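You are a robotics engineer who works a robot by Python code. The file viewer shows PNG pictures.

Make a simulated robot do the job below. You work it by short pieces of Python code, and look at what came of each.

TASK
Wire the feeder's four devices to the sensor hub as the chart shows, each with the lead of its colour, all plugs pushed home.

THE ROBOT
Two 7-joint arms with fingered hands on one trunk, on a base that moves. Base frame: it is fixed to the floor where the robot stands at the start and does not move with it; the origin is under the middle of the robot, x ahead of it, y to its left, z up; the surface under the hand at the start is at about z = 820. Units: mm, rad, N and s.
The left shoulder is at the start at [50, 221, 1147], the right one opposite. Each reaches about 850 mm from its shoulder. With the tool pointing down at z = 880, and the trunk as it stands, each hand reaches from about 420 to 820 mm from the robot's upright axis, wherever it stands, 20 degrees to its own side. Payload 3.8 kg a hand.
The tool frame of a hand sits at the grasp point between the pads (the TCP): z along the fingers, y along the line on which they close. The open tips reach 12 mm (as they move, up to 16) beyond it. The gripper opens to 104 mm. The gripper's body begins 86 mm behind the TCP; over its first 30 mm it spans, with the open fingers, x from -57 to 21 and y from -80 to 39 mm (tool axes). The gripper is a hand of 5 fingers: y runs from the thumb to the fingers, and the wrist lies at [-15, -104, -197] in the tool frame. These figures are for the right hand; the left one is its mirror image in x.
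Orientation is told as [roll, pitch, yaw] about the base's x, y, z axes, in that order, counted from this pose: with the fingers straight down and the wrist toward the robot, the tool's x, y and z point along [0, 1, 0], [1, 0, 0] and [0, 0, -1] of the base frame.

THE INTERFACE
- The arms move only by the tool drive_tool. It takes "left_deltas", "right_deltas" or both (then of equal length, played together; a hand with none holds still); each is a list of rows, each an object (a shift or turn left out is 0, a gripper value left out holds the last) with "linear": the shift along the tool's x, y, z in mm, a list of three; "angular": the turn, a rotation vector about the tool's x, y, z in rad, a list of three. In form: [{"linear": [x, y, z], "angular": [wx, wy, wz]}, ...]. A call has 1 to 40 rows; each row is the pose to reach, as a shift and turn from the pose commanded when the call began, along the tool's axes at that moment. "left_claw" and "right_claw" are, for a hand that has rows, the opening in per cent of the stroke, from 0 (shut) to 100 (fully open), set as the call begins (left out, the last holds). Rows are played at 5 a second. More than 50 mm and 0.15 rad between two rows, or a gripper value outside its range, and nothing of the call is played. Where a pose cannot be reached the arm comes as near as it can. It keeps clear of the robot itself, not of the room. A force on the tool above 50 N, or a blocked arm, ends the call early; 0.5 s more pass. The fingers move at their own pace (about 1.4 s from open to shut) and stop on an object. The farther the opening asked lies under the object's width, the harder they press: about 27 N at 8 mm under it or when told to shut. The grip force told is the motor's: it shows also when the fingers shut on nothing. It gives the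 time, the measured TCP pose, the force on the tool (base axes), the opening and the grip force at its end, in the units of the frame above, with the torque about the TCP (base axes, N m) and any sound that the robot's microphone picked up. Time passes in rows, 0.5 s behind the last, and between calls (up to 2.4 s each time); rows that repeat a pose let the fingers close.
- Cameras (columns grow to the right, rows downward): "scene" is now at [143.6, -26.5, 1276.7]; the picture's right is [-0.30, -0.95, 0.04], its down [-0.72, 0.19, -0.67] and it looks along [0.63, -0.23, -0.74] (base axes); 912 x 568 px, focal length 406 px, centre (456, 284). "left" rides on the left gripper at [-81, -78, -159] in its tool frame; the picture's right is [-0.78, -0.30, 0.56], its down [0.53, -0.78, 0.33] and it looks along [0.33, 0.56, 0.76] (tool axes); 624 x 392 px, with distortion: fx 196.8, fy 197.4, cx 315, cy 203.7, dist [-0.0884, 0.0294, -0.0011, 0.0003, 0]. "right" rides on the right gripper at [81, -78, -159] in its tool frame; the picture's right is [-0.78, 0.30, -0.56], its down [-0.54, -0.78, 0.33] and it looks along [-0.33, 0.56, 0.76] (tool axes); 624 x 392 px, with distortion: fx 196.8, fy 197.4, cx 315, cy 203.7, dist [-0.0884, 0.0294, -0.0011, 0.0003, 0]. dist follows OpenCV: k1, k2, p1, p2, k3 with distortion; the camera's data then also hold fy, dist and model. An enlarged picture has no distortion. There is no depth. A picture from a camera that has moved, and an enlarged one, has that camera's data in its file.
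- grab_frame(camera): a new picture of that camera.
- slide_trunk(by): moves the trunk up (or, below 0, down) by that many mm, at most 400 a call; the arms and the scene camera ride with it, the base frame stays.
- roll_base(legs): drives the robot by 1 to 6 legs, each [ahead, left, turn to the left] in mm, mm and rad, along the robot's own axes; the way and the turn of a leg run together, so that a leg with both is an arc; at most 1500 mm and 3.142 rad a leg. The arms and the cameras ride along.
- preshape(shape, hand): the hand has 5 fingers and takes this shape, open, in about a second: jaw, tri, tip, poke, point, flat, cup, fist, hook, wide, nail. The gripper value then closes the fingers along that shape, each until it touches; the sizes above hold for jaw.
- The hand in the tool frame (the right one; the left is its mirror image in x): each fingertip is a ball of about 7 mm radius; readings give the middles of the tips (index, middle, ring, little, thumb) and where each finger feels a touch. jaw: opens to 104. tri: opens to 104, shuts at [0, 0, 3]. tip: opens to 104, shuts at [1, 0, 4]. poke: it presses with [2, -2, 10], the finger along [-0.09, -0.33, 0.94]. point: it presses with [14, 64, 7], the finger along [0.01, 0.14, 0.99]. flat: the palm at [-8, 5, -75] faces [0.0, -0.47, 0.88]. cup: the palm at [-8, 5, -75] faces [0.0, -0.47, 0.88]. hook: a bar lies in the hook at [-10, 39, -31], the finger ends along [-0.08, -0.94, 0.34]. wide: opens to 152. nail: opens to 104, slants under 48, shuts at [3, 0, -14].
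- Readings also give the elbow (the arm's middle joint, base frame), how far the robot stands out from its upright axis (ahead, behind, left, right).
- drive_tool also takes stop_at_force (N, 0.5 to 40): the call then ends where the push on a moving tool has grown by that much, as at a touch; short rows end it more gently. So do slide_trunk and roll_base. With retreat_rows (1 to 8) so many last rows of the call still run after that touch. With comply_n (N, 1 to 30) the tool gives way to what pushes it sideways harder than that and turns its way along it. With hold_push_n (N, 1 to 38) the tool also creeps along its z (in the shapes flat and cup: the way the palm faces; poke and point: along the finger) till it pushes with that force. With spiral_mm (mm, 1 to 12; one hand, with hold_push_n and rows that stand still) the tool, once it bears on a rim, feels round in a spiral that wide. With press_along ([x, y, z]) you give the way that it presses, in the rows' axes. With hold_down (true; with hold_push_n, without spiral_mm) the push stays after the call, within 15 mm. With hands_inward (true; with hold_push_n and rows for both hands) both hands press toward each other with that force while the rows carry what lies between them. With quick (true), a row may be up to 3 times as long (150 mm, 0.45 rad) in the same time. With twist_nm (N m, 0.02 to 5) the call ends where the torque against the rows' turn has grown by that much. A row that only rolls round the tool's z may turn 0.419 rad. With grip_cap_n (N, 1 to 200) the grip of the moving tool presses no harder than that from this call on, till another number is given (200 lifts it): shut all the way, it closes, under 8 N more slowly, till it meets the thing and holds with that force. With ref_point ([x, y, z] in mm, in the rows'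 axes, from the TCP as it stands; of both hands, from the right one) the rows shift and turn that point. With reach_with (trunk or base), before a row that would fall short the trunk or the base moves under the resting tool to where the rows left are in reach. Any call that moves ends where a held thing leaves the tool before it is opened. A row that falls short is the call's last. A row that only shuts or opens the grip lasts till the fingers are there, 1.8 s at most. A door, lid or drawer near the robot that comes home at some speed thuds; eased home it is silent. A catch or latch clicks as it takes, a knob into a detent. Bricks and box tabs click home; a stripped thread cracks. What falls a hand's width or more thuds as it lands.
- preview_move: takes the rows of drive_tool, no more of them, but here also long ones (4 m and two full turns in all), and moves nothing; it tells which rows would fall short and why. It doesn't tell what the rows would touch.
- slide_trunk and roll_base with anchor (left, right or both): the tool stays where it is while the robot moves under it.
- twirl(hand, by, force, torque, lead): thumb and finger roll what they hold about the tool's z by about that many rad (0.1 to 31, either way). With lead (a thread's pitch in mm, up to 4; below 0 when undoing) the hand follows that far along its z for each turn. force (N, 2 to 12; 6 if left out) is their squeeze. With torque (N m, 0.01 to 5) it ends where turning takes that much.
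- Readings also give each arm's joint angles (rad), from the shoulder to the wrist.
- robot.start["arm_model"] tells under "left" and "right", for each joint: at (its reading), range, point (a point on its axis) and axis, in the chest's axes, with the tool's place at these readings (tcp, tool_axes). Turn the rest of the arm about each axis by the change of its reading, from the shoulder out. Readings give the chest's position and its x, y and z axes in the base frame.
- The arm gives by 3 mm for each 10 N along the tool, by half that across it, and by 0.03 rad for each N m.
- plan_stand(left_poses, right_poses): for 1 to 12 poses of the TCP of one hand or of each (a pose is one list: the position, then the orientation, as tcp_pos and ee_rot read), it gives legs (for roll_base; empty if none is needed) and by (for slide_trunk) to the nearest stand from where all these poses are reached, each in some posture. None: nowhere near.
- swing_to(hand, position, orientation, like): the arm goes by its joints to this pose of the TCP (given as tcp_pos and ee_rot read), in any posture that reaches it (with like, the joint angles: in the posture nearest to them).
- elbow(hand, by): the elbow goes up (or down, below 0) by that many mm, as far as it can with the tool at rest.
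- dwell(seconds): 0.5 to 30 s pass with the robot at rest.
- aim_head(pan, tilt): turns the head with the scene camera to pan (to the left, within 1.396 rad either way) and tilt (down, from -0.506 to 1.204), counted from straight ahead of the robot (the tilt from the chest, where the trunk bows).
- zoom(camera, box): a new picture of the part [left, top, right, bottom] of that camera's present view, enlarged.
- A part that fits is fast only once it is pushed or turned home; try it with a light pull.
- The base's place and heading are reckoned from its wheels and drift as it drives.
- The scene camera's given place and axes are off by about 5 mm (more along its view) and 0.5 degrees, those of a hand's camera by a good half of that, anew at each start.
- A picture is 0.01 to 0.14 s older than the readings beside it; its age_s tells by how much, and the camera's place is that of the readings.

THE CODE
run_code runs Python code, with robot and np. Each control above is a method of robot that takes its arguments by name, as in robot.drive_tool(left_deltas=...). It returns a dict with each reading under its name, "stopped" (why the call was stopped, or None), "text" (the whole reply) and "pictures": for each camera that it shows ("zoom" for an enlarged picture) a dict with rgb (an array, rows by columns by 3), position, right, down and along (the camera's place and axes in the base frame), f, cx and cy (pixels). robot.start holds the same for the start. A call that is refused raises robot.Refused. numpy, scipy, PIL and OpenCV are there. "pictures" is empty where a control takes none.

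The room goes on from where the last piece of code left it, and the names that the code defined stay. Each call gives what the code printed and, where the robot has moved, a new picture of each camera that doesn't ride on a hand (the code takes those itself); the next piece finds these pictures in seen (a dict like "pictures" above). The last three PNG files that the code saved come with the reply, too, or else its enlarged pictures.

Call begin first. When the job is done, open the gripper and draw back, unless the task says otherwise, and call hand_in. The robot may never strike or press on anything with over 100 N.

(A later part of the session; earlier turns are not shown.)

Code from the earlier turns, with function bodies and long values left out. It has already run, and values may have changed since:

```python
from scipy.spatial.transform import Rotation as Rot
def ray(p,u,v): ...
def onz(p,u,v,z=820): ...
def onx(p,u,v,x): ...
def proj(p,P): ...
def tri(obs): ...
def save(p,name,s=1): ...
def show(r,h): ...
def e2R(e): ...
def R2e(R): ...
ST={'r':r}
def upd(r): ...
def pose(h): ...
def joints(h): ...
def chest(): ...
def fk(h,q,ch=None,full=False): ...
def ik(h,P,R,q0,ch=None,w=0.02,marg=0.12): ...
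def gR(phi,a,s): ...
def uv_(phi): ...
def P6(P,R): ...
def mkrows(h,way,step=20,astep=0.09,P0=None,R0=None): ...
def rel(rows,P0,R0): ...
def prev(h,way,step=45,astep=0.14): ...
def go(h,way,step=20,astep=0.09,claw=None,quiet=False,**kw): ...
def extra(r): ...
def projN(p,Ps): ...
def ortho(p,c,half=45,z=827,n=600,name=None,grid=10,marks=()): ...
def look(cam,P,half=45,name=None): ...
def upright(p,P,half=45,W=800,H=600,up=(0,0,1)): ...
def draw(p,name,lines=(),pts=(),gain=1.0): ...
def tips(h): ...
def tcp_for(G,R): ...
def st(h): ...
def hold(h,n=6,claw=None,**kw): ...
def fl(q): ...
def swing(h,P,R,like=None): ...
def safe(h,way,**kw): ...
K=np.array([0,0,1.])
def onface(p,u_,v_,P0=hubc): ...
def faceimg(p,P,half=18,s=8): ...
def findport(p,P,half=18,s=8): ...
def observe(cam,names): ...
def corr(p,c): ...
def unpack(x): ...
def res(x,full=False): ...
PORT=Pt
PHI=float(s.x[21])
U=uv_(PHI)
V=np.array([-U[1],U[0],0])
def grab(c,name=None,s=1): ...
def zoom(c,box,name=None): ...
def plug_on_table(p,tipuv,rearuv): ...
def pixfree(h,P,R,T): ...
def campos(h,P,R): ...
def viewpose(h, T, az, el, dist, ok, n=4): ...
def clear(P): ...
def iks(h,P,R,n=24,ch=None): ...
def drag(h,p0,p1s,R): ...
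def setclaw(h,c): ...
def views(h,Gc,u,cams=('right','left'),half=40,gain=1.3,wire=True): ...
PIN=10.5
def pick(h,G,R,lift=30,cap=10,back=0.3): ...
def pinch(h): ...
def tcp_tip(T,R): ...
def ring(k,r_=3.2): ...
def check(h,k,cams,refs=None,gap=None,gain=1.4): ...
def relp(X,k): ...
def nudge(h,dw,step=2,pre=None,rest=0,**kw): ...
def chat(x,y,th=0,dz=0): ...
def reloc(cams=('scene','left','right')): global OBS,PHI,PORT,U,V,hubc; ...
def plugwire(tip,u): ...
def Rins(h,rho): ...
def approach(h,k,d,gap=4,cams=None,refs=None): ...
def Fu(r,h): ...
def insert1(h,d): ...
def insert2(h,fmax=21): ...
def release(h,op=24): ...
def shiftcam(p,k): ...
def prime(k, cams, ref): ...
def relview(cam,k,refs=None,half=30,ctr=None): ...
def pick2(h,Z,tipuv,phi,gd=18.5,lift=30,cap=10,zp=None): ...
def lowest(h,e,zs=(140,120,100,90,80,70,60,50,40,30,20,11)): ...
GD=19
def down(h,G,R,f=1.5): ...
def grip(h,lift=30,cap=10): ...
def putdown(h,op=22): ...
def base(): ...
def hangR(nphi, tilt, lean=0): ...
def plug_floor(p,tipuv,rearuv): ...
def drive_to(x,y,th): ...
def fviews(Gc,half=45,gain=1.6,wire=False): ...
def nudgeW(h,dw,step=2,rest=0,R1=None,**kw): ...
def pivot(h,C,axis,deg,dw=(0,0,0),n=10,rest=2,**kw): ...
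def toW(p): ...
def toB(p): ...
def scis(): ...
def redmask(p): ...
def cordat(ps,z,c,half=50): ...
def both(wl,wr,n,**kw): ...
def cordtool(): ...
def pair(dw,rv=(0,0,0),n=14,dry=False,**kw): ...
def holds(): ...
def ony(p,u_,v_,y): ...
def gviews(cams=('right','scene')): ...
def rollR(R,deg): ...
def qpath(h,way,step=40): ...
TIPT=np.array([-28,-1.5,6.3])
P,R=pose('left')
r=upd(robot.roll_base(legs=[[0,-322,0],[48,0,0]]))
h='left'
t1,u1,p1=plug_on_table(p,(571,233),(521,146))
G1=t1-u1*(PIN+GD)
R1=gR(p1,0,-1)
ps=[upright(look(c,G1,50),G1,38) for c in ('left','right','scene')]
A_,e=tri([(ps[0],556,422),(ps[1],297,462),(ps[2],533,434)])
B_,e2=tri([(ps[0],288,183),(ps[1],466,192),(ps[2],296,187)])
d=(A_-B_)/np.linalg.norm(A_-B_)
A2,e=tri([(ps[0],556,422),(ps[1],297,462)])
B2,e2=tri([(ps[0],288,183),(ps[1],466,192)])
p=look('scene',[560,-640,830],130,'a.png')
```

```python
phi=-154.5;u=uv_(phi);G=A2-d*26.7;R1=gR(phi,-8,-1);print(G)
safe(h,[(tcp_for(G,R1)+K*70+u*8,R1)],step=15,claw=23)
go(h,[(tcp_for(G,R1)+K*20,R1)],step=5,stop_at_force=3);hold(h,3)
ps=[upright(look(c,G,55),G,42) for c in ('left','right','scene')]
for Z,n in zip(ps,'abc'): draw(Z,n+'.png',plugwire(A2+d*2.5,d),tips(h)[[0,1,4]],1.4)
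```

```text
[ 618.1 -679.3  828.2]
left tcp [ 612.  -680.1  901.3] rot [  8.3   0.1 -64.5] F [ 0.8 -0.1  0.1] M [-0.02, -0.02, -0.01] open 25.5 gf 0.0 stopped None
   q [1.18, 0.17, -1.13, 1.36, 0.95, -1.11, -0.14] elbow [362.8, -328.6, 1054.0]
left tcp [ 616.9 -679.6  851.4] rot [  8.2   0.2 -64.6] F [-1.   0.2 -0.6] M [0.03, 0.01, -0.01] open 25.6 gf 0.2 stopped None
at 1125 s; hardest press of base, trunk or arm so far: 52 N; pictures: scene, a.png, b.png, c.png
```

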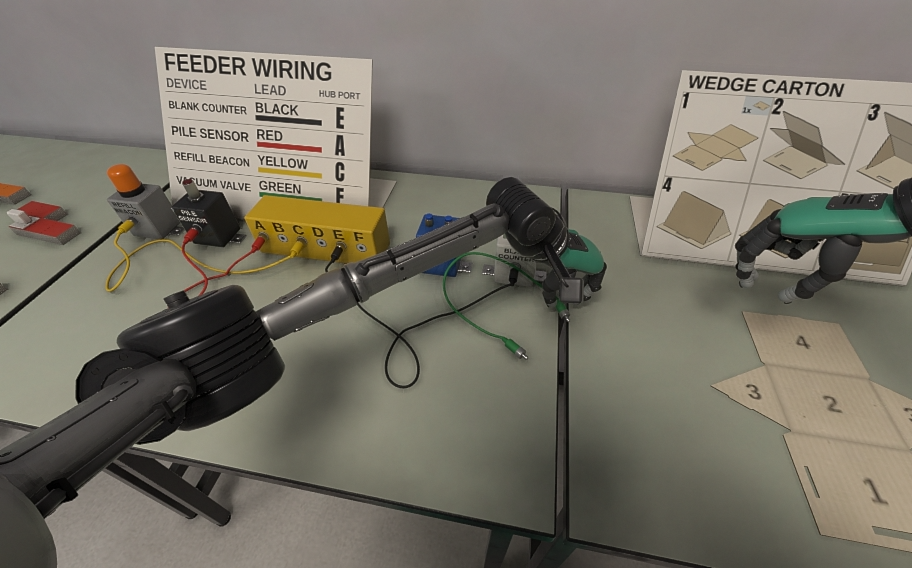

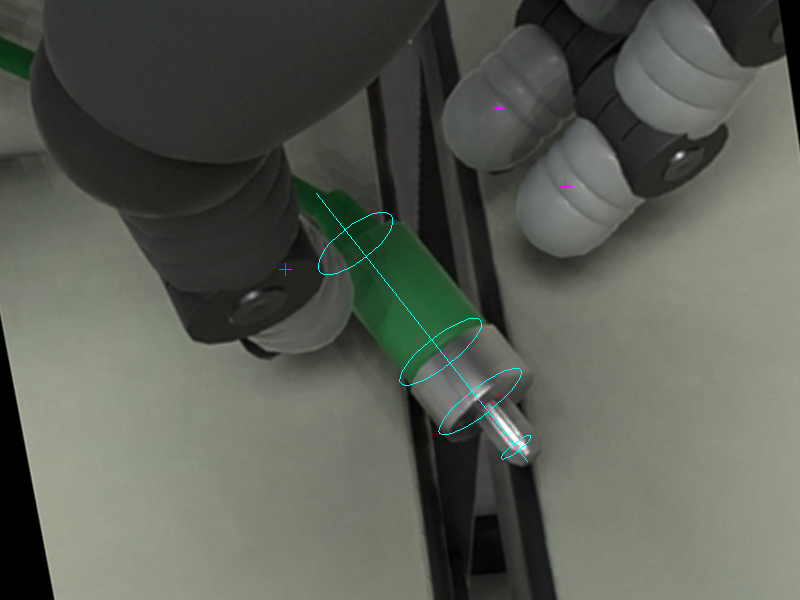

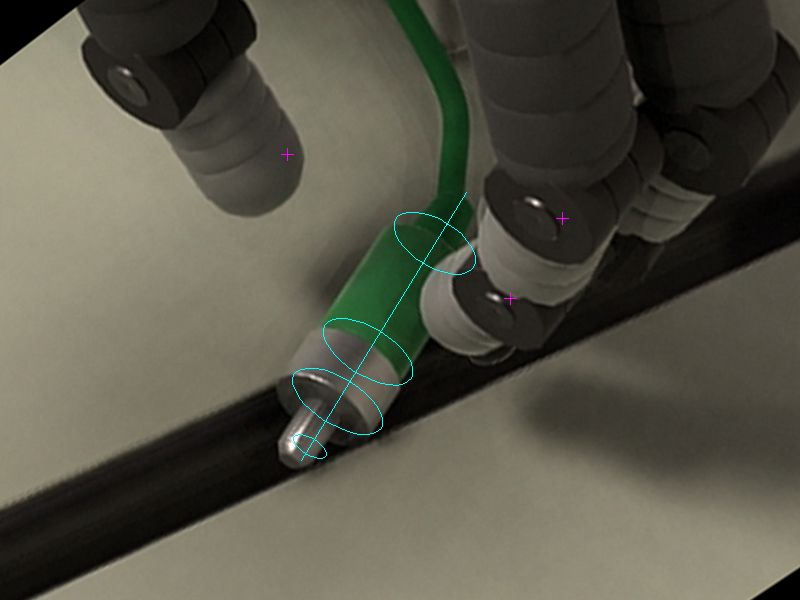

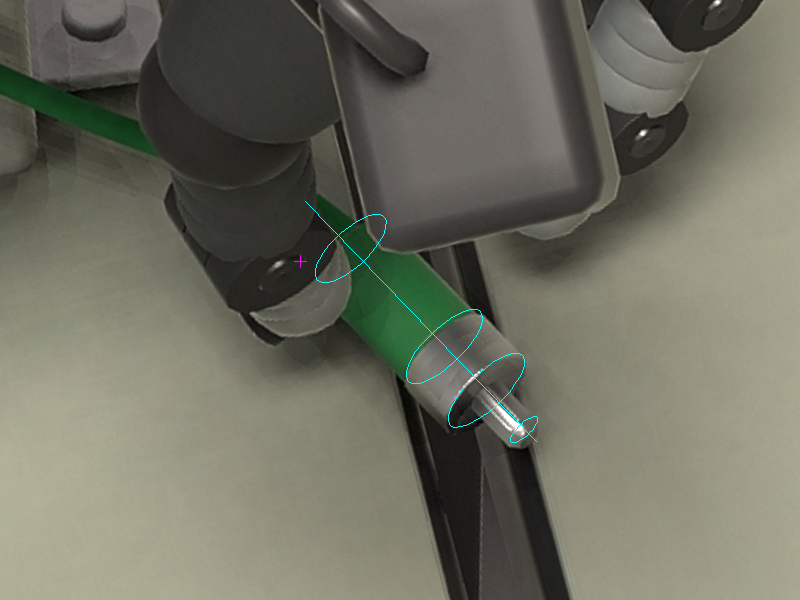

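```python
Th,e=tri([(ps[0],303,303),(ps[1],250,163),(ps[2],303,292)]);print(e)
Ix,e=tri([(ps[0],563,208),(ps[1],470,303)]);print(e)
Pb,e=tri([(ps[0],522,447),(ps[1],298,449),(ps[2],522,431)]);print(Pb,e)
Gt=Pb-d*26.7
for nm,X in (('thumb',Th),('index',Ix)): print(nm,R1.T@(X-Gt))
print('readings',[R1.T@(x-Gt) for x in tips(h)[[4,0]]],ST['r']['left_fingertips'])
```

```text
[1.4, 0.5, 1.2]
[0.4, 0.4]
[ 593.  -690.6  824.7] [0.7, 0.7, 0.6]
thumb [ -1.3 -19.7 -20.2]
index [ -8.7  17.8 -19.5]
readings [array([  4.1, -16.9, -18.4]), array([ -5. ,  21.6, -17.5])] [[-8.2, 18.9, 3.8], [7.0, 19.2, 4.0], [25.1, -6.4, -54.9], [36.2, -7.6, -62.6], [0.8, -19.6, 3.1]]
at 1125 s; hardest press of base, trunk or arm so far: 52 N; pictures: none, as the robot has not moved
```

```python
P,R=pose(h);dw=R1@np.array([0.9,0.75,20.]);print(dw)
a_=P+[dw[0],dw[1],0];b_=P+[dw[0],dw[1],dw[2]+8]
rows=mkrows(h,[(a_,R1),(a_,R1),(b_,R1)],3)+mkrows(h,[(P+dw-K*3,R1)],1.1,P0=b_,R0=R1)
r=upd(robot.drive_tool(left_deltas=rel(rows,P,R),stop_at_force=1.8));show(r,h);st(h);print(pose(h)[0]-P)
ps=[upright(look(c,G,55),G,42) for c in ('left','right')]
for Z,n in zip(ps,'abc'): draw(Z,n+'.png',(),(),1.4)
```

```text
[  3.6   0.9 -19.7]
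left tcp [ 620.8 -679.7  833.2] rot [  7.6  -0.2 -64.6] F [0.2 0.2 2.3] M [0.01, 0.05, -0.02] open 24.1 gf 0.0 stopped stopped in row 16 (left hand): the force on the tool changed by as much as was asked; the commanded pose now lies on the row's line, as far along as the tool got
   tips [-9.1 17.8  4.3] [  0.8 -19.6   3.1] touch [[-12.5, 18.7, 12.2], None, None, None, None] open 24.1 gf 0.0
[  2.7   1.9 -17.8]
at 1132 s; hardest press of base, trunk or arm so far: 52 N; pictures: scene, a.png, b.png
```

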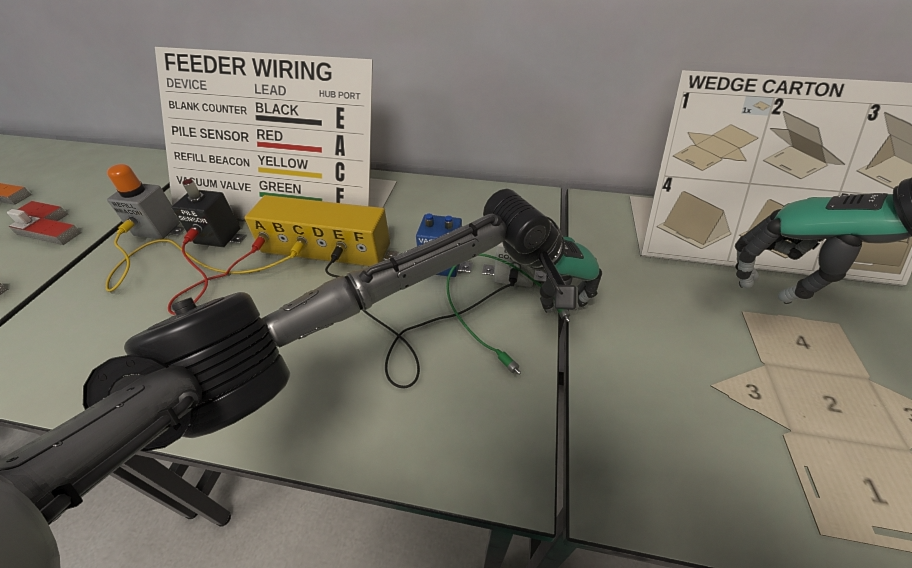

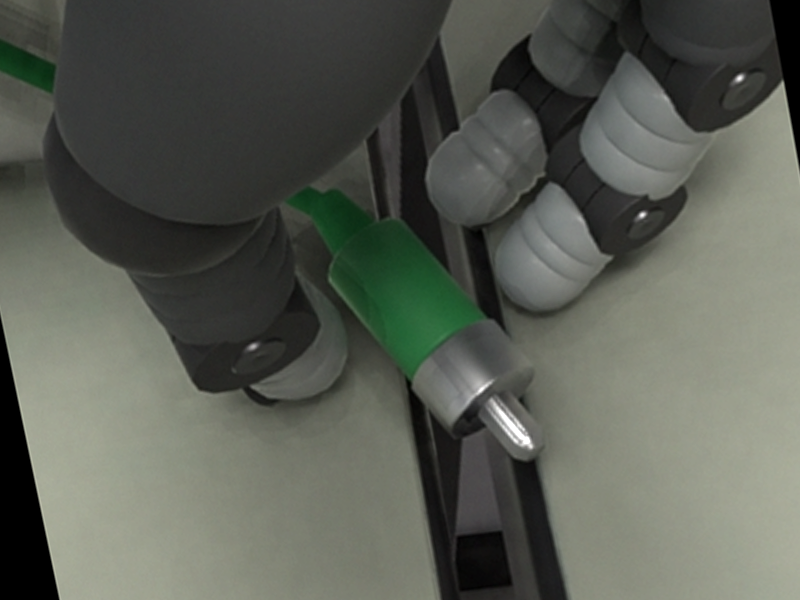

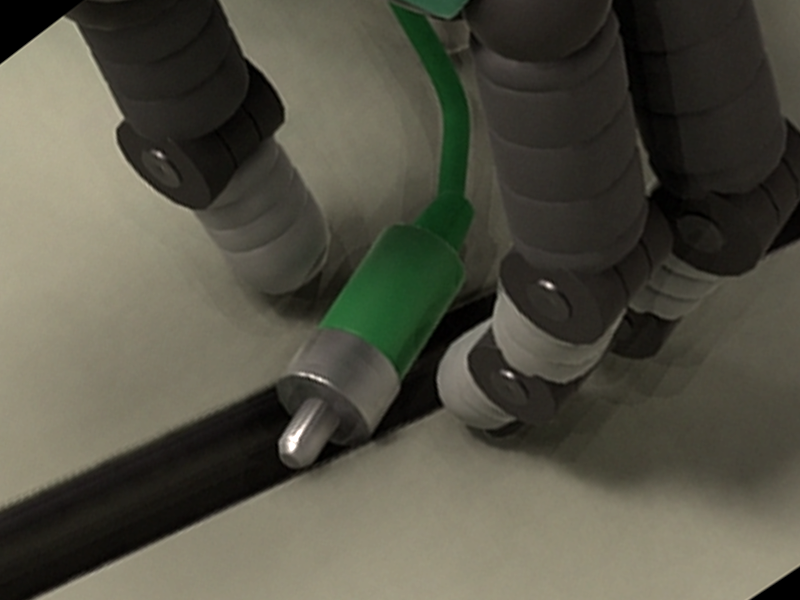

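```python
r=hold(h,10,0,grip_cap_n=10);st(h)
t=r.get('left_touch') or [None]*5
if t[0] and t[1] and t[4] and max(t[0][2],t[1][2],t[4][2])<7.3:
    P,R=pose(h);r=go(h,[(P+K*12+u*2,R),(P+K*35+u*15,R)],step=4,stop_at_force=5);st(h)
P,R=pose(h);tipm=P+R@TIPT
ps=[upright(look(c,tipm,50),P+R@[-12,0,5],38) for c in ('left','right')]
for Z,n in zip(ps,'abc'): draw(Z,n+'.png',plugwire(tipm,-R[:,0]),(),1.4)
```

```text
tips [-7.2 10.   3.8] [ -0.6 -14.6   4. ] touch [[-9.3, 6.3, 6.1], [9.2, 3.9, 4.8], None, None, [-0.1, -8.6, 3.6]] open 8.0 gf 9.8
left tcp [ 607.6 -687.6  866.3] rot [  7.6  -0.2 -64.6] F [0.3 1.  0.2] M [0.02, 0.01, 0.02] open 6.8 gf 9.9 stopped None
   tips [-8.1  8.1  3.6] [  1.  -13.6   2.9] touch [[-9.2, 5.7, 5.0], [9.2, 4.5, 5.3], None, None, [1.0, -9.8, 5.1]] open 6.8 gf 9.9
at 1140 s; hardest press of base, trunk or arm so far: 52 N; pictures: scene, a.png, b.png
```

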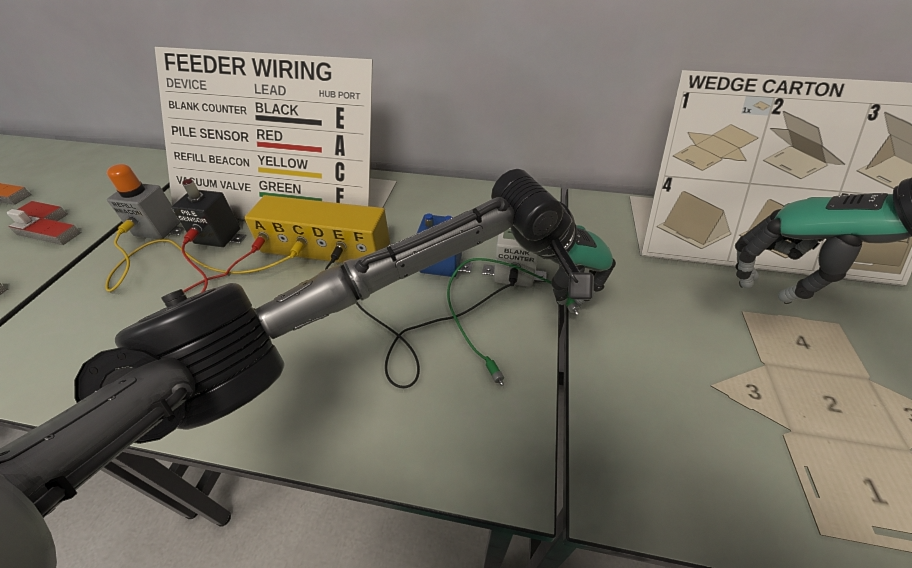

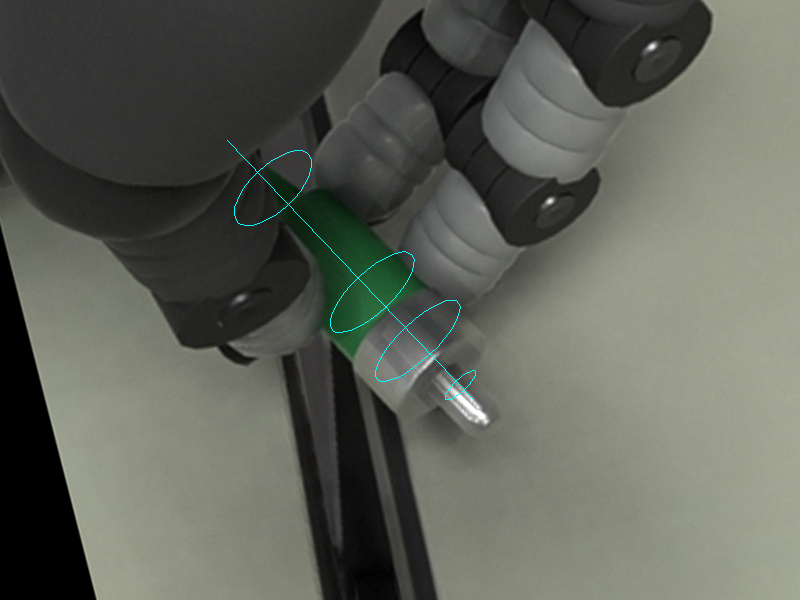

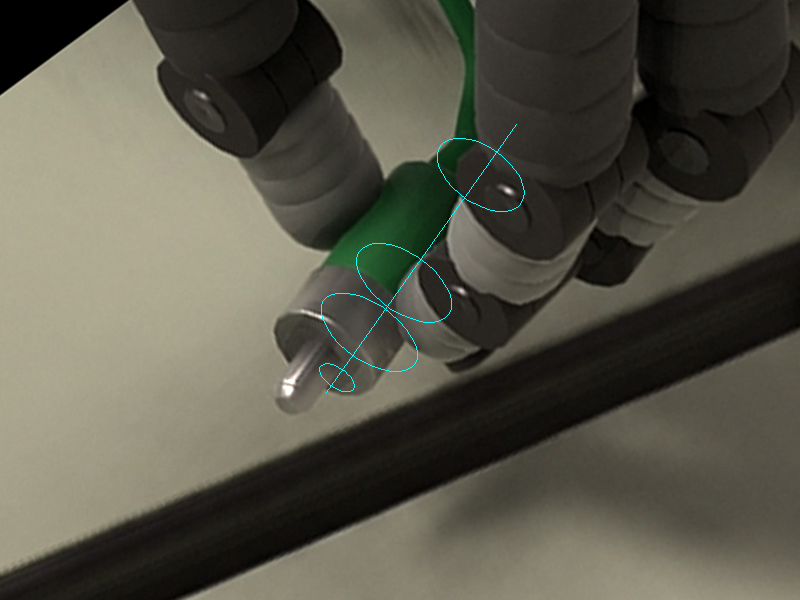

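```python
P,R=pose(h)
Xb,e=tri([(ps[0],479,416),(ps[1],296,394)]);Xc,e2=tri([(ps[0],437,372),(ps[1],325,351)]);Xs,e3=tri([(ps[0],392,320),(ps[1],360,302)])
Th,e4=tri([(ps[0],275,305),(ps[1],330,200)])
print(R.T@(Xb-P),e,R.T@(Xc-P),e2,R.T@(Xs-P),e3,'thumb',R.T@(Th-P),e4)
TIPT=np.array([-30,-2,6.8]);k='F';Ri=Rins(h,3)
way=[(np.array([585,-670,900.]),gR(-140,0,-1)),(np.array([570,-560,910.]),gR(-90,0,-1)),(np.array([575,-420,900.]),gR(-25,0,-1)),(tcp_tip(PORT[k]-U*60+K*15,Ri),Ri)]
qpath(h,way+[(tcp_tip(PORT[k]+U*13,Ri),Ri)],70)
```

```text
[-31.1  -3.7   4. ] [0.3, 0.3] [-23.6  -3.8   3.9] [0.4, 0.4] [-14.9  -3.7   3.5] [0.6, 0.6] thumb [ -4.6 -14.4   1. ] [0.3, 0.3]
[ 596. -679.  883.] [1.11, 0.19, -1.11, 1.42, 0.88, -1.12, 0.02] margin 0.59 j 2 0.0
[ 585. -670.  900.] [1.09, 0.22, -1.08, 1.51, 0.84, -1.19, 0.19] margin 0.62 j 2 0.0
[ 582. -648.  902.] [1.06, 0.28, -1.07, 1.61, 0.72, -1.25, 0.4] margin 0.68 j 2 0.0
[ 579. -626.  904.] [1.03, 0.32, -1.06, 1.7, 0.61, -1.33, 0.58] margin 0.67 j 6 0.0
[ 576. -604.  906.] [1.0, 0.35, -1.04, 1.77, 0.52, -1.43, 0.75] margin 0.58 j 6 0.0
[ 573. -582.  908.] [0.98, 0.37, -1.03, 1.82, 0.44, -1.53, 0.9] margin 0.48 j 6 0.0
[ 570. -560.  910.] [0.96, 0.38, -1.02, 1.86, 0.37, -1.63, 1.04] margin 0.37 j 6 0.0
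[ 571. -537.  908.] [0.94, 0.38, -1.0, 1.86, 0.31, -1.73, 1.17] margin 0.27 j 6 0.0
[ 572. -513.  907.] [0.92, 0.38, -0.98, 1.86, 0.26, -1.83, 1.29] margin 0.18 j 6 0.0
[ 572. -490.  905.] [0.91, 0.37, -0.95, 1.83, 0.22, -1.93, 1.41] margin 0.08 j 6 0.0
[ 573. -467.  903.] [0.93, 0.39, -0.96, 1.8, 0.22, -2.01, 1.55] margin 0.0 j 6 0.0
[ 574. -443.  902.] [1.16, 0.5, -1.21, 1.76, 0.52, -2.01, 1.89] margin 0.0 j 6 0.0
[ 575. -420.  900.] [1.3, 0.54, -1.36, 1.71, 0.71, -2.01, 2.11] margin 0.0 j 6 0.0
[ 585. -378.  893.] [1.28, 0.59, -1.31, 1.63, 0.75, -2.01, 2.18] margin 0.0 j 6 0.0
[ 594. -336.  885.] [1.26, 0.63, -1.27, 1.54, 0.78, -2.0, 2.23] margin 0.01 j 6 0.0
[ 631. -339.  878.] [1.3, 0.53, -1.29, 1.33, 0.75, -1.93, 2.16] margin 0.08 j 6 0.0
[ 667. -342.  870.] [1.34, 0.41, -1.31, 1.09, 0.73, -1.84, 2.07] margin 0.17 j 6 0.0
at 1140 s; hardest press of base, trunk or arm so far: 52 N; pictures: none, as the robot has not moved
```

```python
B=ST['r']['robot x, y, heading']
def rolled(phi,rho): return Rot.from_rotvec(uv_(phi)*np.radians(rho)*-1).as_matrix()@gR(phi,0,-1)
for dz in (0,50,90):
  ch=chat(B[0],B[1],B[2],dz)
  for rho in (3,12):
    o=[]
    for P_,R_ in (([590,-470,900],rolled(-50,rho)),([595,-400,895],rolled(-20,rho)),(tcp_tip(PORT[k]-U*40,Rins(h,rho)),Rins(h,rho)),(tcp_tip(PORT[k]+U*13,Rins(h,rho)),Rins(h,rho))):
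        q,e,ea=ik(h,np.array(P_,float),R_,np.array([1.2,0.5,-1.35,1.5,0.6,-1.6,1.9]),ch,marg=0.0);o.append((round(q[3],2),round(q[5],2),round(q[2],2),round(e)))
    print(dz,rho,[tuple(map(float,x)) for x in o])
```

```text
0 3 [(1.73, -1.79, -1.35, 0.0), (1.6, -1.98, -1.27, 0.0), (1.42, -1.96, -1.23, 0.0), (1.09, -1.86, -1.25, 0.0)]
0 12 [(1.66, -1.75, -1.28, 0.0), (1.6, -1.91, -1.2, 0.0), (1.44, -1.88, -1.16, 0.0), (1.11, -1.8, -1.18, 0.0)]
50 3 [(1.68, -1.7, -1.41, 0.0), (1.55, -1.89, -1.31, 0.0), (1.34, -1.86, -1.27, 0.0), (1.0, -1.76, -1.28, 0.0)]
50 12 [(1.62, -1.66, -1.33, 0.0), (1.55, -1.81, -1.24, 0.0), (1.37, -1.78, -1.2, 0.0), (1.03, -1.7, -1.21, 0.0)]
90 3 [(1.62, -1.63, -1.45, 0.0), (1.48, -1.81, -1.34, 0.0), (1.26, -1.78, -1.29, 0.0), (0.89, -1.66, -1.3, 0.0)]
90 12 [(1.56, -1.58, -1.37, 0.0), (1.49, -1.73, -1.27, 0.0), (1.3, -1.7, -1.23, 0.0), (0.94, -1.61, -1.23, 0.0)]
at 1140 s; hardest press of base, trunk or arm so far: 52 N; pictures: none, as the robot has not moved
```

```python
P,R=pose(h);go(h,[(P+u*20,R)],step=6)
r=upd(robot.slide_trunk(by=70));print(r['stopped'],r.get('heard'));st(h)
TIPT=np.array([-29.5,-2.5,6.0]);Ri=Rins(h,4)
way=[(np.array([580,-650,915.]),gR(-135,0,-1)),(np.array([585,-560,905.]),gR(-90,0,-1)),(np.array([595,-460,895.]),rolled(-50,5)),(np.array([600,-390,888.]),rolled(-20,6)),(tcp_tip(PORT[k]-U*45+K*8,Ri),Ri)]
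safe(h,way,step=12,astep=0.08);st(h);print(ST['r'].get('heard'))
vp=viewpose('right',PORT['F'],-100,30,420,lambda P:P[2]>985 and P[1]<-580)
```

```text
left tcp [ 588.4 -694.8  867.1] rot [  7.6  -0.2 -64.6] F [-0.2 -0.3  0.6] M [0.0, -0.01, -0.03] open 6.8 gf 9.6 stopped None
None None
   tips [-8.4 10.4  3.9] [  0.6 -13.7   2.6] touch [[-8.8, 5.5, 5.2], [9.6, 4.1, 4.4], None, None, [0.2, -9.1, 5.6]] open 7.5 gf 10.5
left tcp [ 609.9 -336.2  877.4] rot [-0.2  3.8 85.6] F [-0.7  0.7 -0.7] M [-0.01, 0.03, 0.0] open 7.4 gf 10.1 stopped None
   q [0.7, 0.17, -0.48, 1.25, -0.17, -1.92, 1.72] elbow [282.1, -313.3, 1039.1]
   tips [-8.4  9.2  4.1] [  0.6 -13.7   2.6] touch [[-8.6, 5.4, 5.0], [8.9, 3.9, 6.1], None, None, [-0.9, -8.4, 5.0]] open 7.4 gf 10.1
None
view 10 40 [ 769.  -598.5 1004. ] 49 [1.16, 0.13, -0.68, 0.75, 1.3, -1.02, -1.79]
view 10 50 [ 778.5 -596.8 1033.5] 32 [1.1, 0.2, -0.68, 0.92, 1.3, -0.91, -1.82]
at 1153 s; hardest press of base, trunk or arm so far: 52 N; pictures: scene
```

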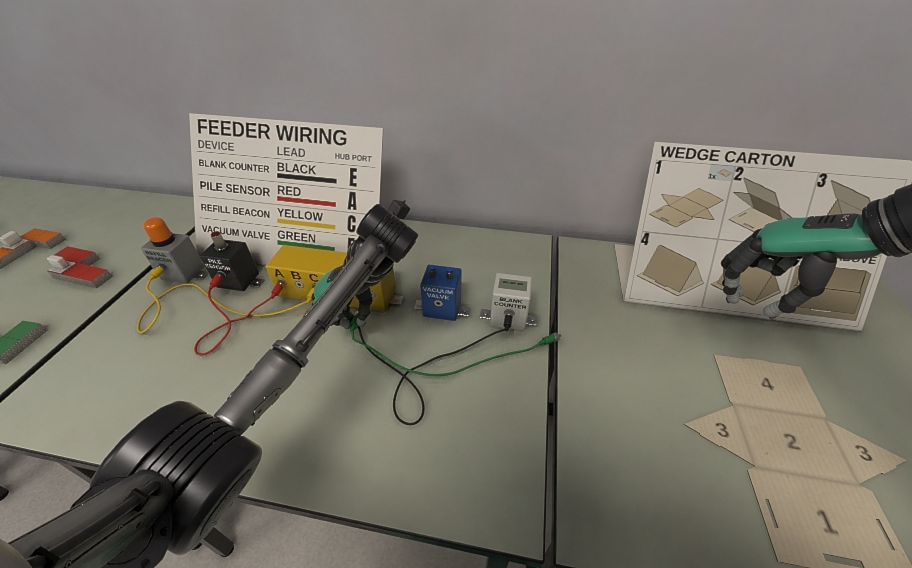

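```python
r=upd(robot.elbow(hand='left',by=110));print(r['stopped'],fl(joints('left')),r['left_elbow']);st(h)
Pv,Rv=vp[0]
safe('right',[(Pv+[-60,-120,20],Rv),(Pv+[-10,-15,0],Rv)],step=25,astep=0.12)
cams=('scene','right','left')
Zs=check(h,k,cams,['F','D'])
```

```text
None [1.19, 0.52, -1.41, 1.25, 0.78, -1.76, 2.22] [327.6, -232.1, 1145.8]
   tips [-8.4  9.2  4.1] [  0.6 -13.7   2.6] touch [[-9.0, 3.5, 4.8], [8.5, 4.1, 4.4], None, None, [0.2, -8.7, 5.1]] open 7.4 gf 10.4
right tcp [ 759.  -613.1 1003.2] rot [-39.9   0.2  99.9] F [0.  0.1 0.4] M [0.02, 0.02, 0.01] open 26.4 gf 0.1 stopped None
   q [1.11, 0.19, -0.67, 0.86, 1.29, -1.04, -1.76] elbow [350.1, -829.4, 1133.0]
model tip rel port (u,v,z) [-44.6   0.3   6.3]
scene ref none 0 shift [0. 0. 0.]
right ref none 0 shift [0. 0. 0.]
left ref none 0 shift [0. 0. 0.]
at 1158 s; hardest press of base, trunk or arm so far: 52 N; pictures: scene, a.png, b.png, c.png
```

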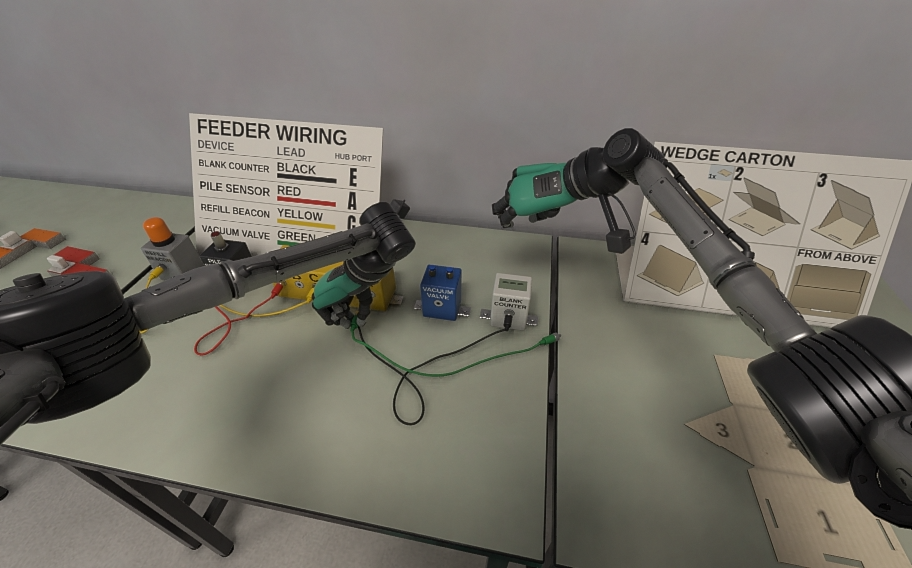

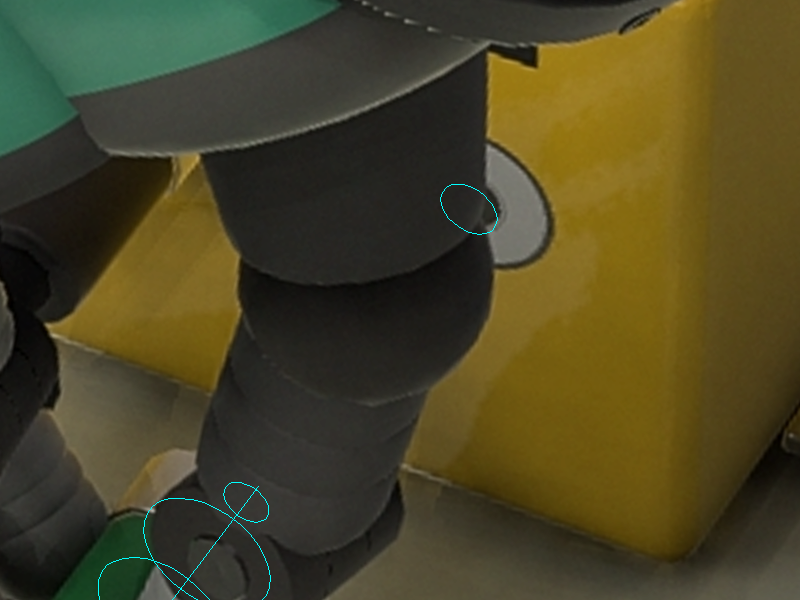

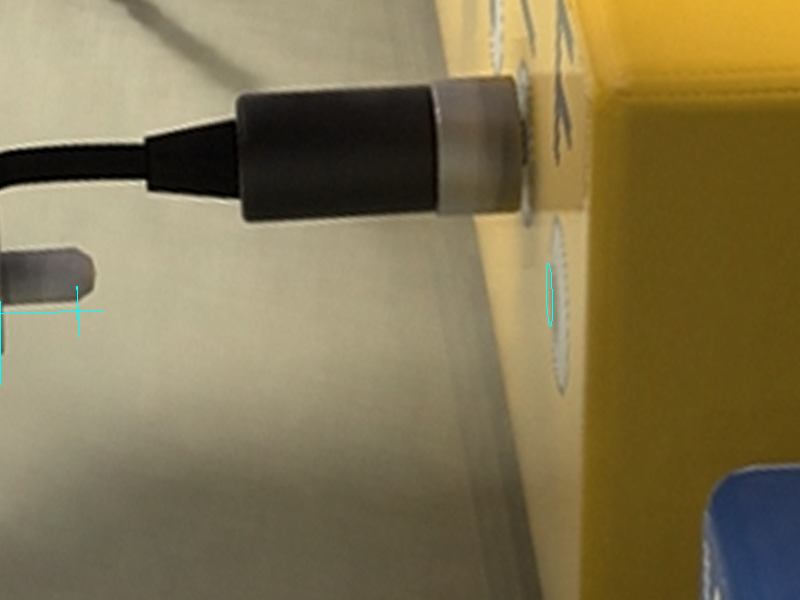

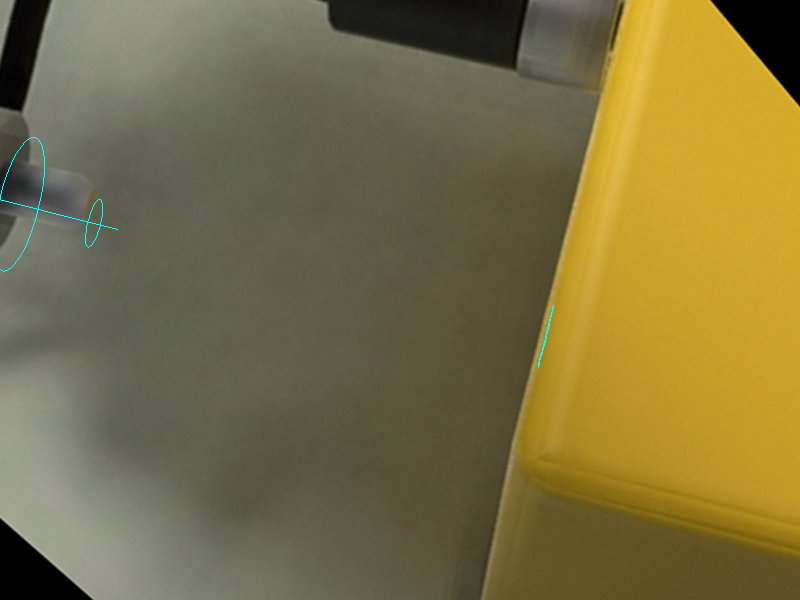

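```python
P,R=pose('right');safe('right',[(P+[-60,0,0],R)],step=15)
nudge(h,U*31-K*4.5-V*0.5,step=3,rest=2,stop_at_force=3)
Zs=check(h,k,cams,['F','D'])
```

```text
right tcp [ 699.2 -613.5 1004.8] rot [-40.    0.2 100. ] F [-0.2 -0.6 -0.5] M [-0.01, -0.01, 0.0] open 26.4 gf 0.1 stopped None
   q [0.92, 0.36, -0.68, 1.31, 1.22, -1.06, -1.52] elbow [313.7, -875.7, 1093.9]
moved uvz [32.3 -2.2 -2.1] F uvz [ 0.6 -0.2 -0.6] stopped None
   tips [-8.4  9.2  4.1] [  0.1 -12.6   3.1] touch [[-8.6, 4.7, 4.7], [8.1, 4.8, 6.0], None, None, [0.2, -8.1, 5.9]] open 7.2 gf 10.0
   > left_touch: [[-8.6, 4.7, 4.7], [8.1, 4.8, 6.0], -, -, [0.2, -8.1, 5.9]]
   > hardest press of base, trunk or arm so far: 52 N
   > stops so far: 3
model tip rel port (u,v,z) [-12.6  -1.7   4.2]
scene ref none 0 shift [0. 0. 0.]
right ref F 0.81 shift [ 1.4 -0.4  0.2]
left ref none 0 shift [0. 0. 0.]
at 1163 s; hardest press of base, trunk or arm so far: 52 N; pictures: scene, a.png, b.png, c.png
```

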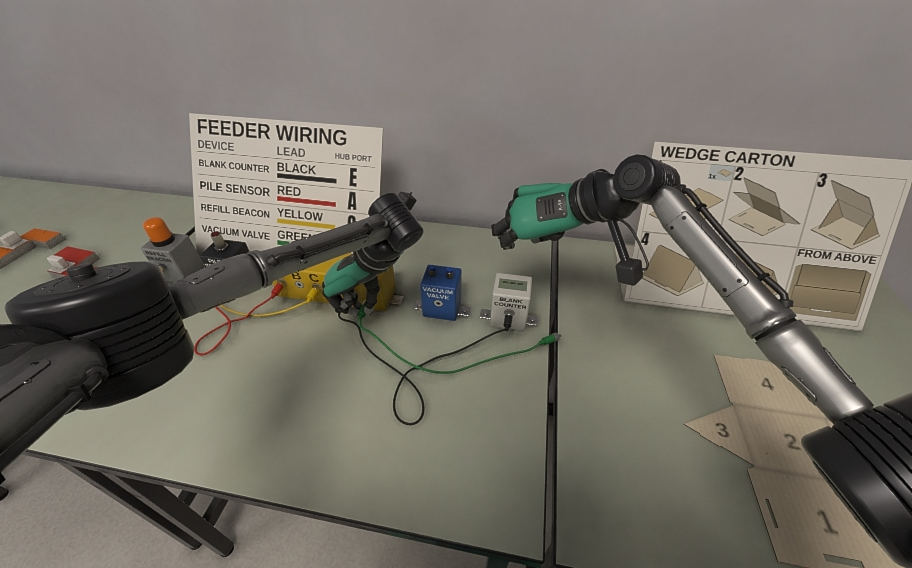

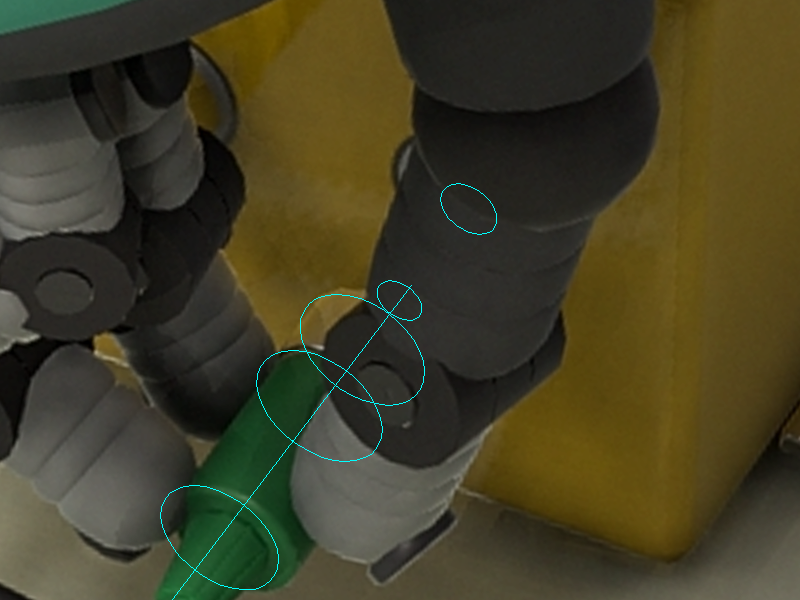

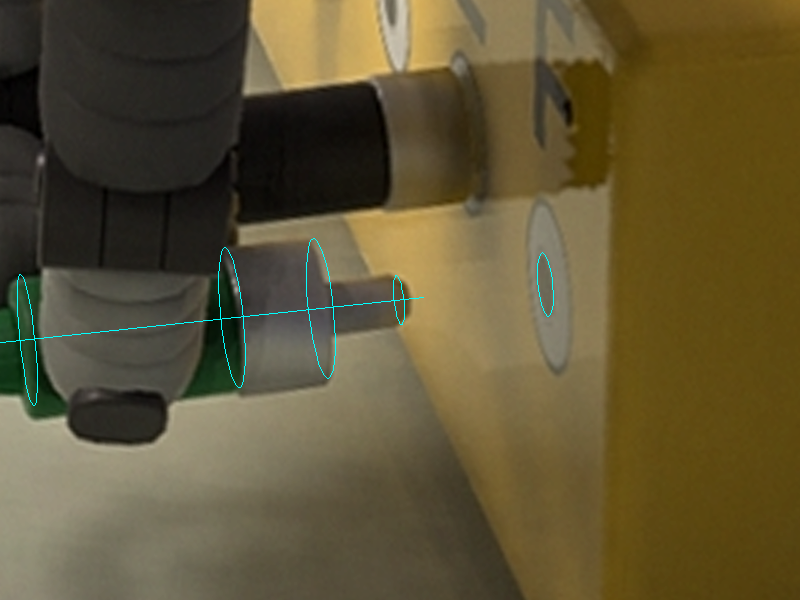

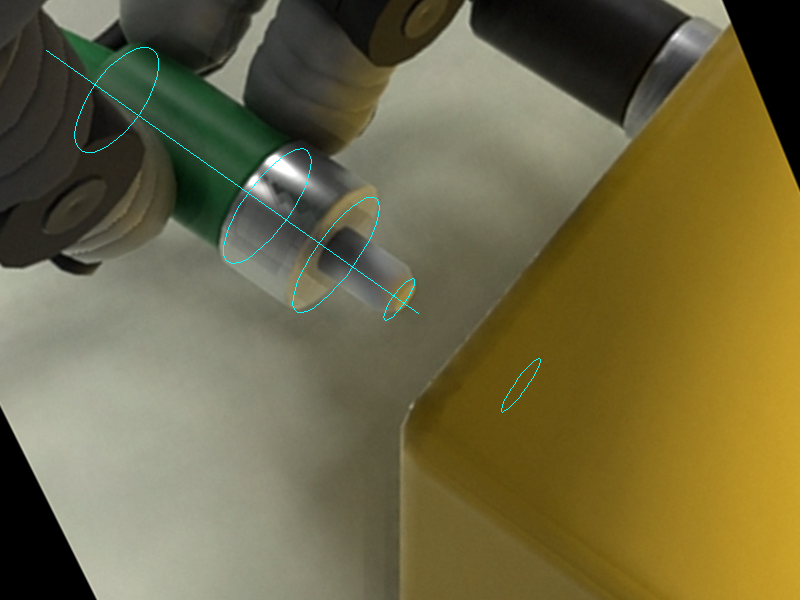

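```python
X,e=tri([(Zs[1],386,302),(Zs[2],389,283)]);d=relp(X,k);print(d,e)
X2,e=tri([(Zs[0],233,544),(Zs[1],24,346)]);print('rear',relp(X2,k),e)
Zs=approach(h,k,np.array([d[0],0.3,0.0]),4,cams,['F','D'])
```

```text
[-16.7   0.6  -0.1] [0.4, 0.4]
rear [-53.1  -1.8   0.4] [0.1, 0.1]
moved uvz [ 8.1 -0.1 -0.6] F uvz [ 0.2  0.1 -0.1] stopped None
   tips [-8.4  9.2  4.1] [  0.1 -12.6   3.1] touch [[-9.1, 5.6, 4.7], [8.8, 5.0, 6.1], None, None, [-0.7, -9.3, 4.9]] open 7.2 gf 10.2
   > left_touch: [[-9.1, 5.6, 4.7], [8.8, 5.0, 6.1], -, -, [-0.7, -9.3, 4.9]]
   > hardest press of base, trunk or arm so far: 52 N
   > stops so far: 3
model tip rel port (u,v,z) [-4.5 -1.7  3.6]
scene ref none 0 shift [0. 0. 0.]
right ref D 0.83 shift [ 1.1 -0.2  0.2]
left ref none 0 shift [0. 0. 0.]
at 1164 s; hardest press of base, trunk or arm so far: 52 N; pictures: scene, a.png, b.png, c.png
```

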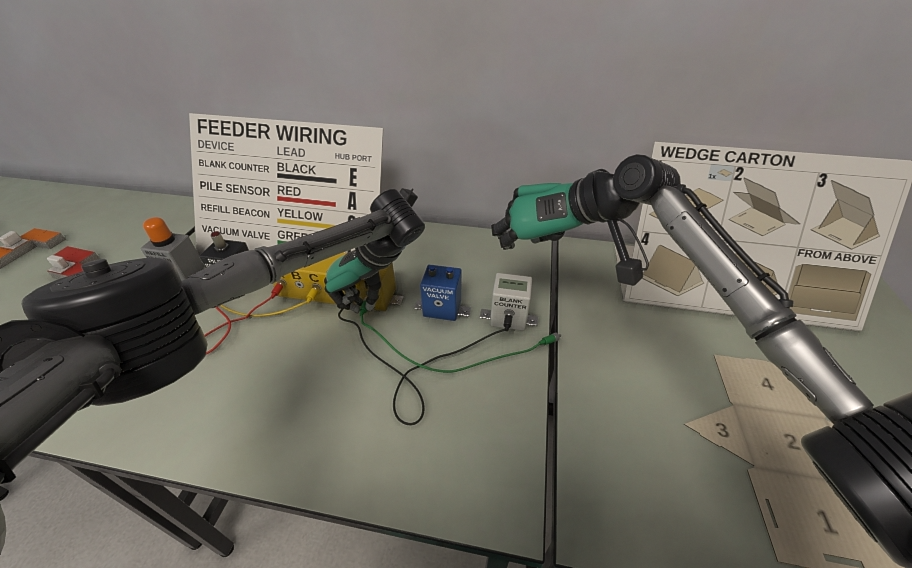

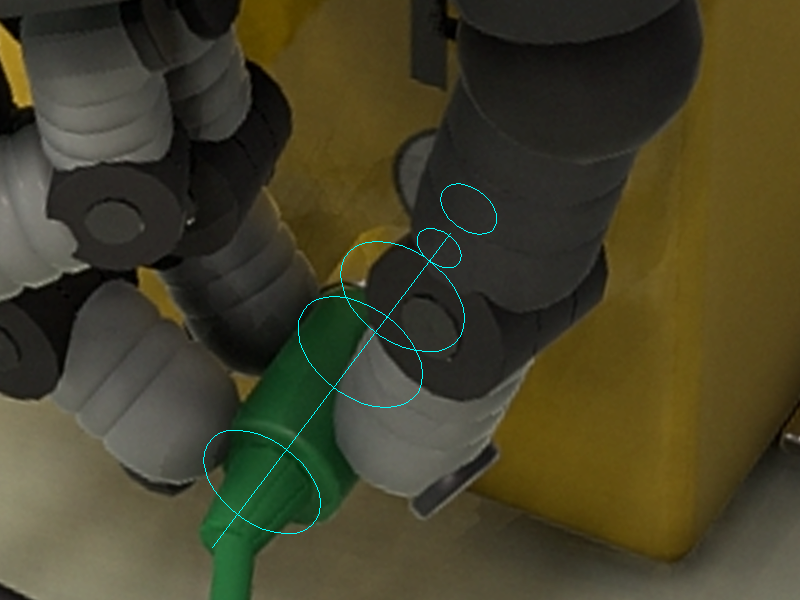

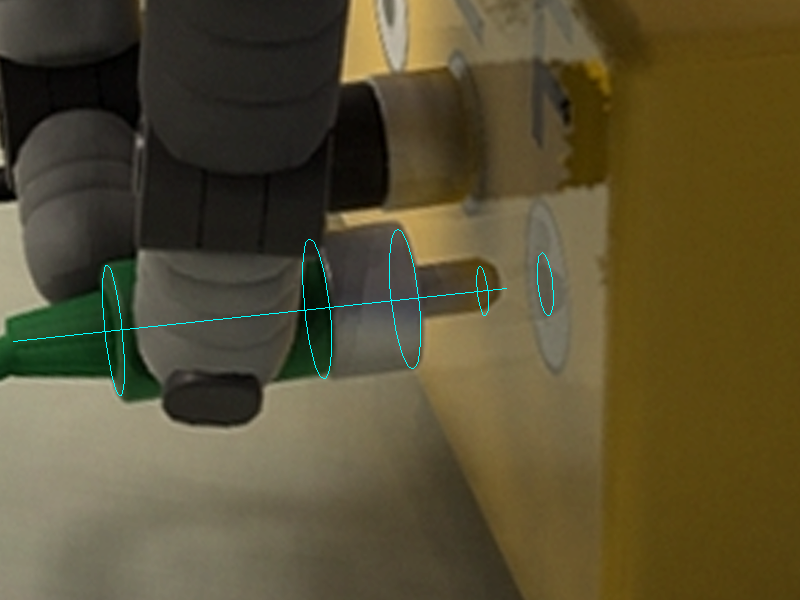

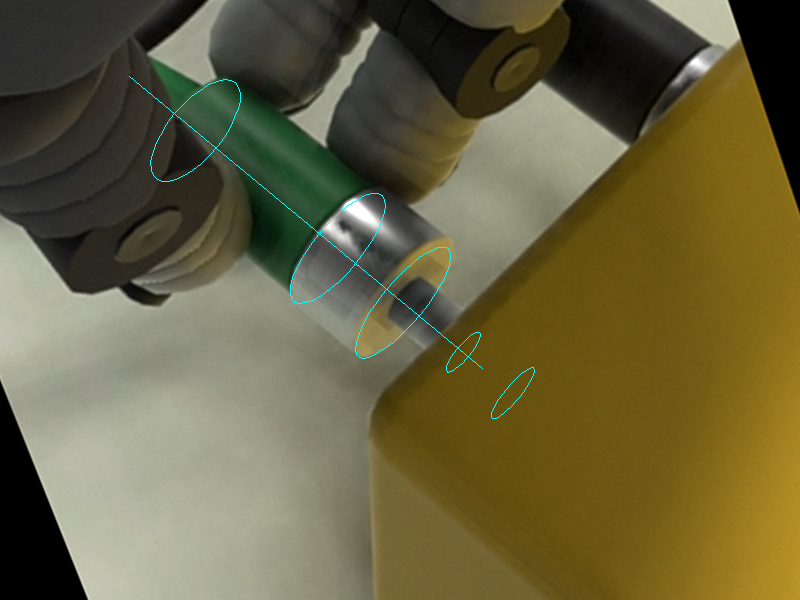

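```python
dep=insert1(h,np.array([-7.3,0.7,0.5]))
if dep>3.5:
    heard=insert2(h)
Zs=check(h,k,cams,['D'],gap=-10.5)
```

```text
moved uvz [ 5.8  0.2 -1.6] F uvz [ 0.3  0.7 -0.5] stopped stopped in row 12 (left hand): the held thing left the tool; the commanded pose is now the measured one
   tips [-8.5  3.9  3.9] [ 0.2 -6.6  3.4] touch None open 0.1 gf 5.1
   > hardest press of base, trunk or arm so far: 52 N
   > stops so far: 3
   > stopped in row 12 (left hand): the held thing left the tool; the commanded pose is now the measured one
depth 1.0
model tip rel port (u,v,z) [ 1.3 -1.5  2. ]
scene ref none 0 shift [0. 0. 0.]
right ref none 0 shift [0. 0. 0.]
left ref none 0 shift [0. 0. 0.]
at 1167 s; hardest press of base, trunk or arm so far: 52 N; pictures: scene, a.png, b.png, c.png
```

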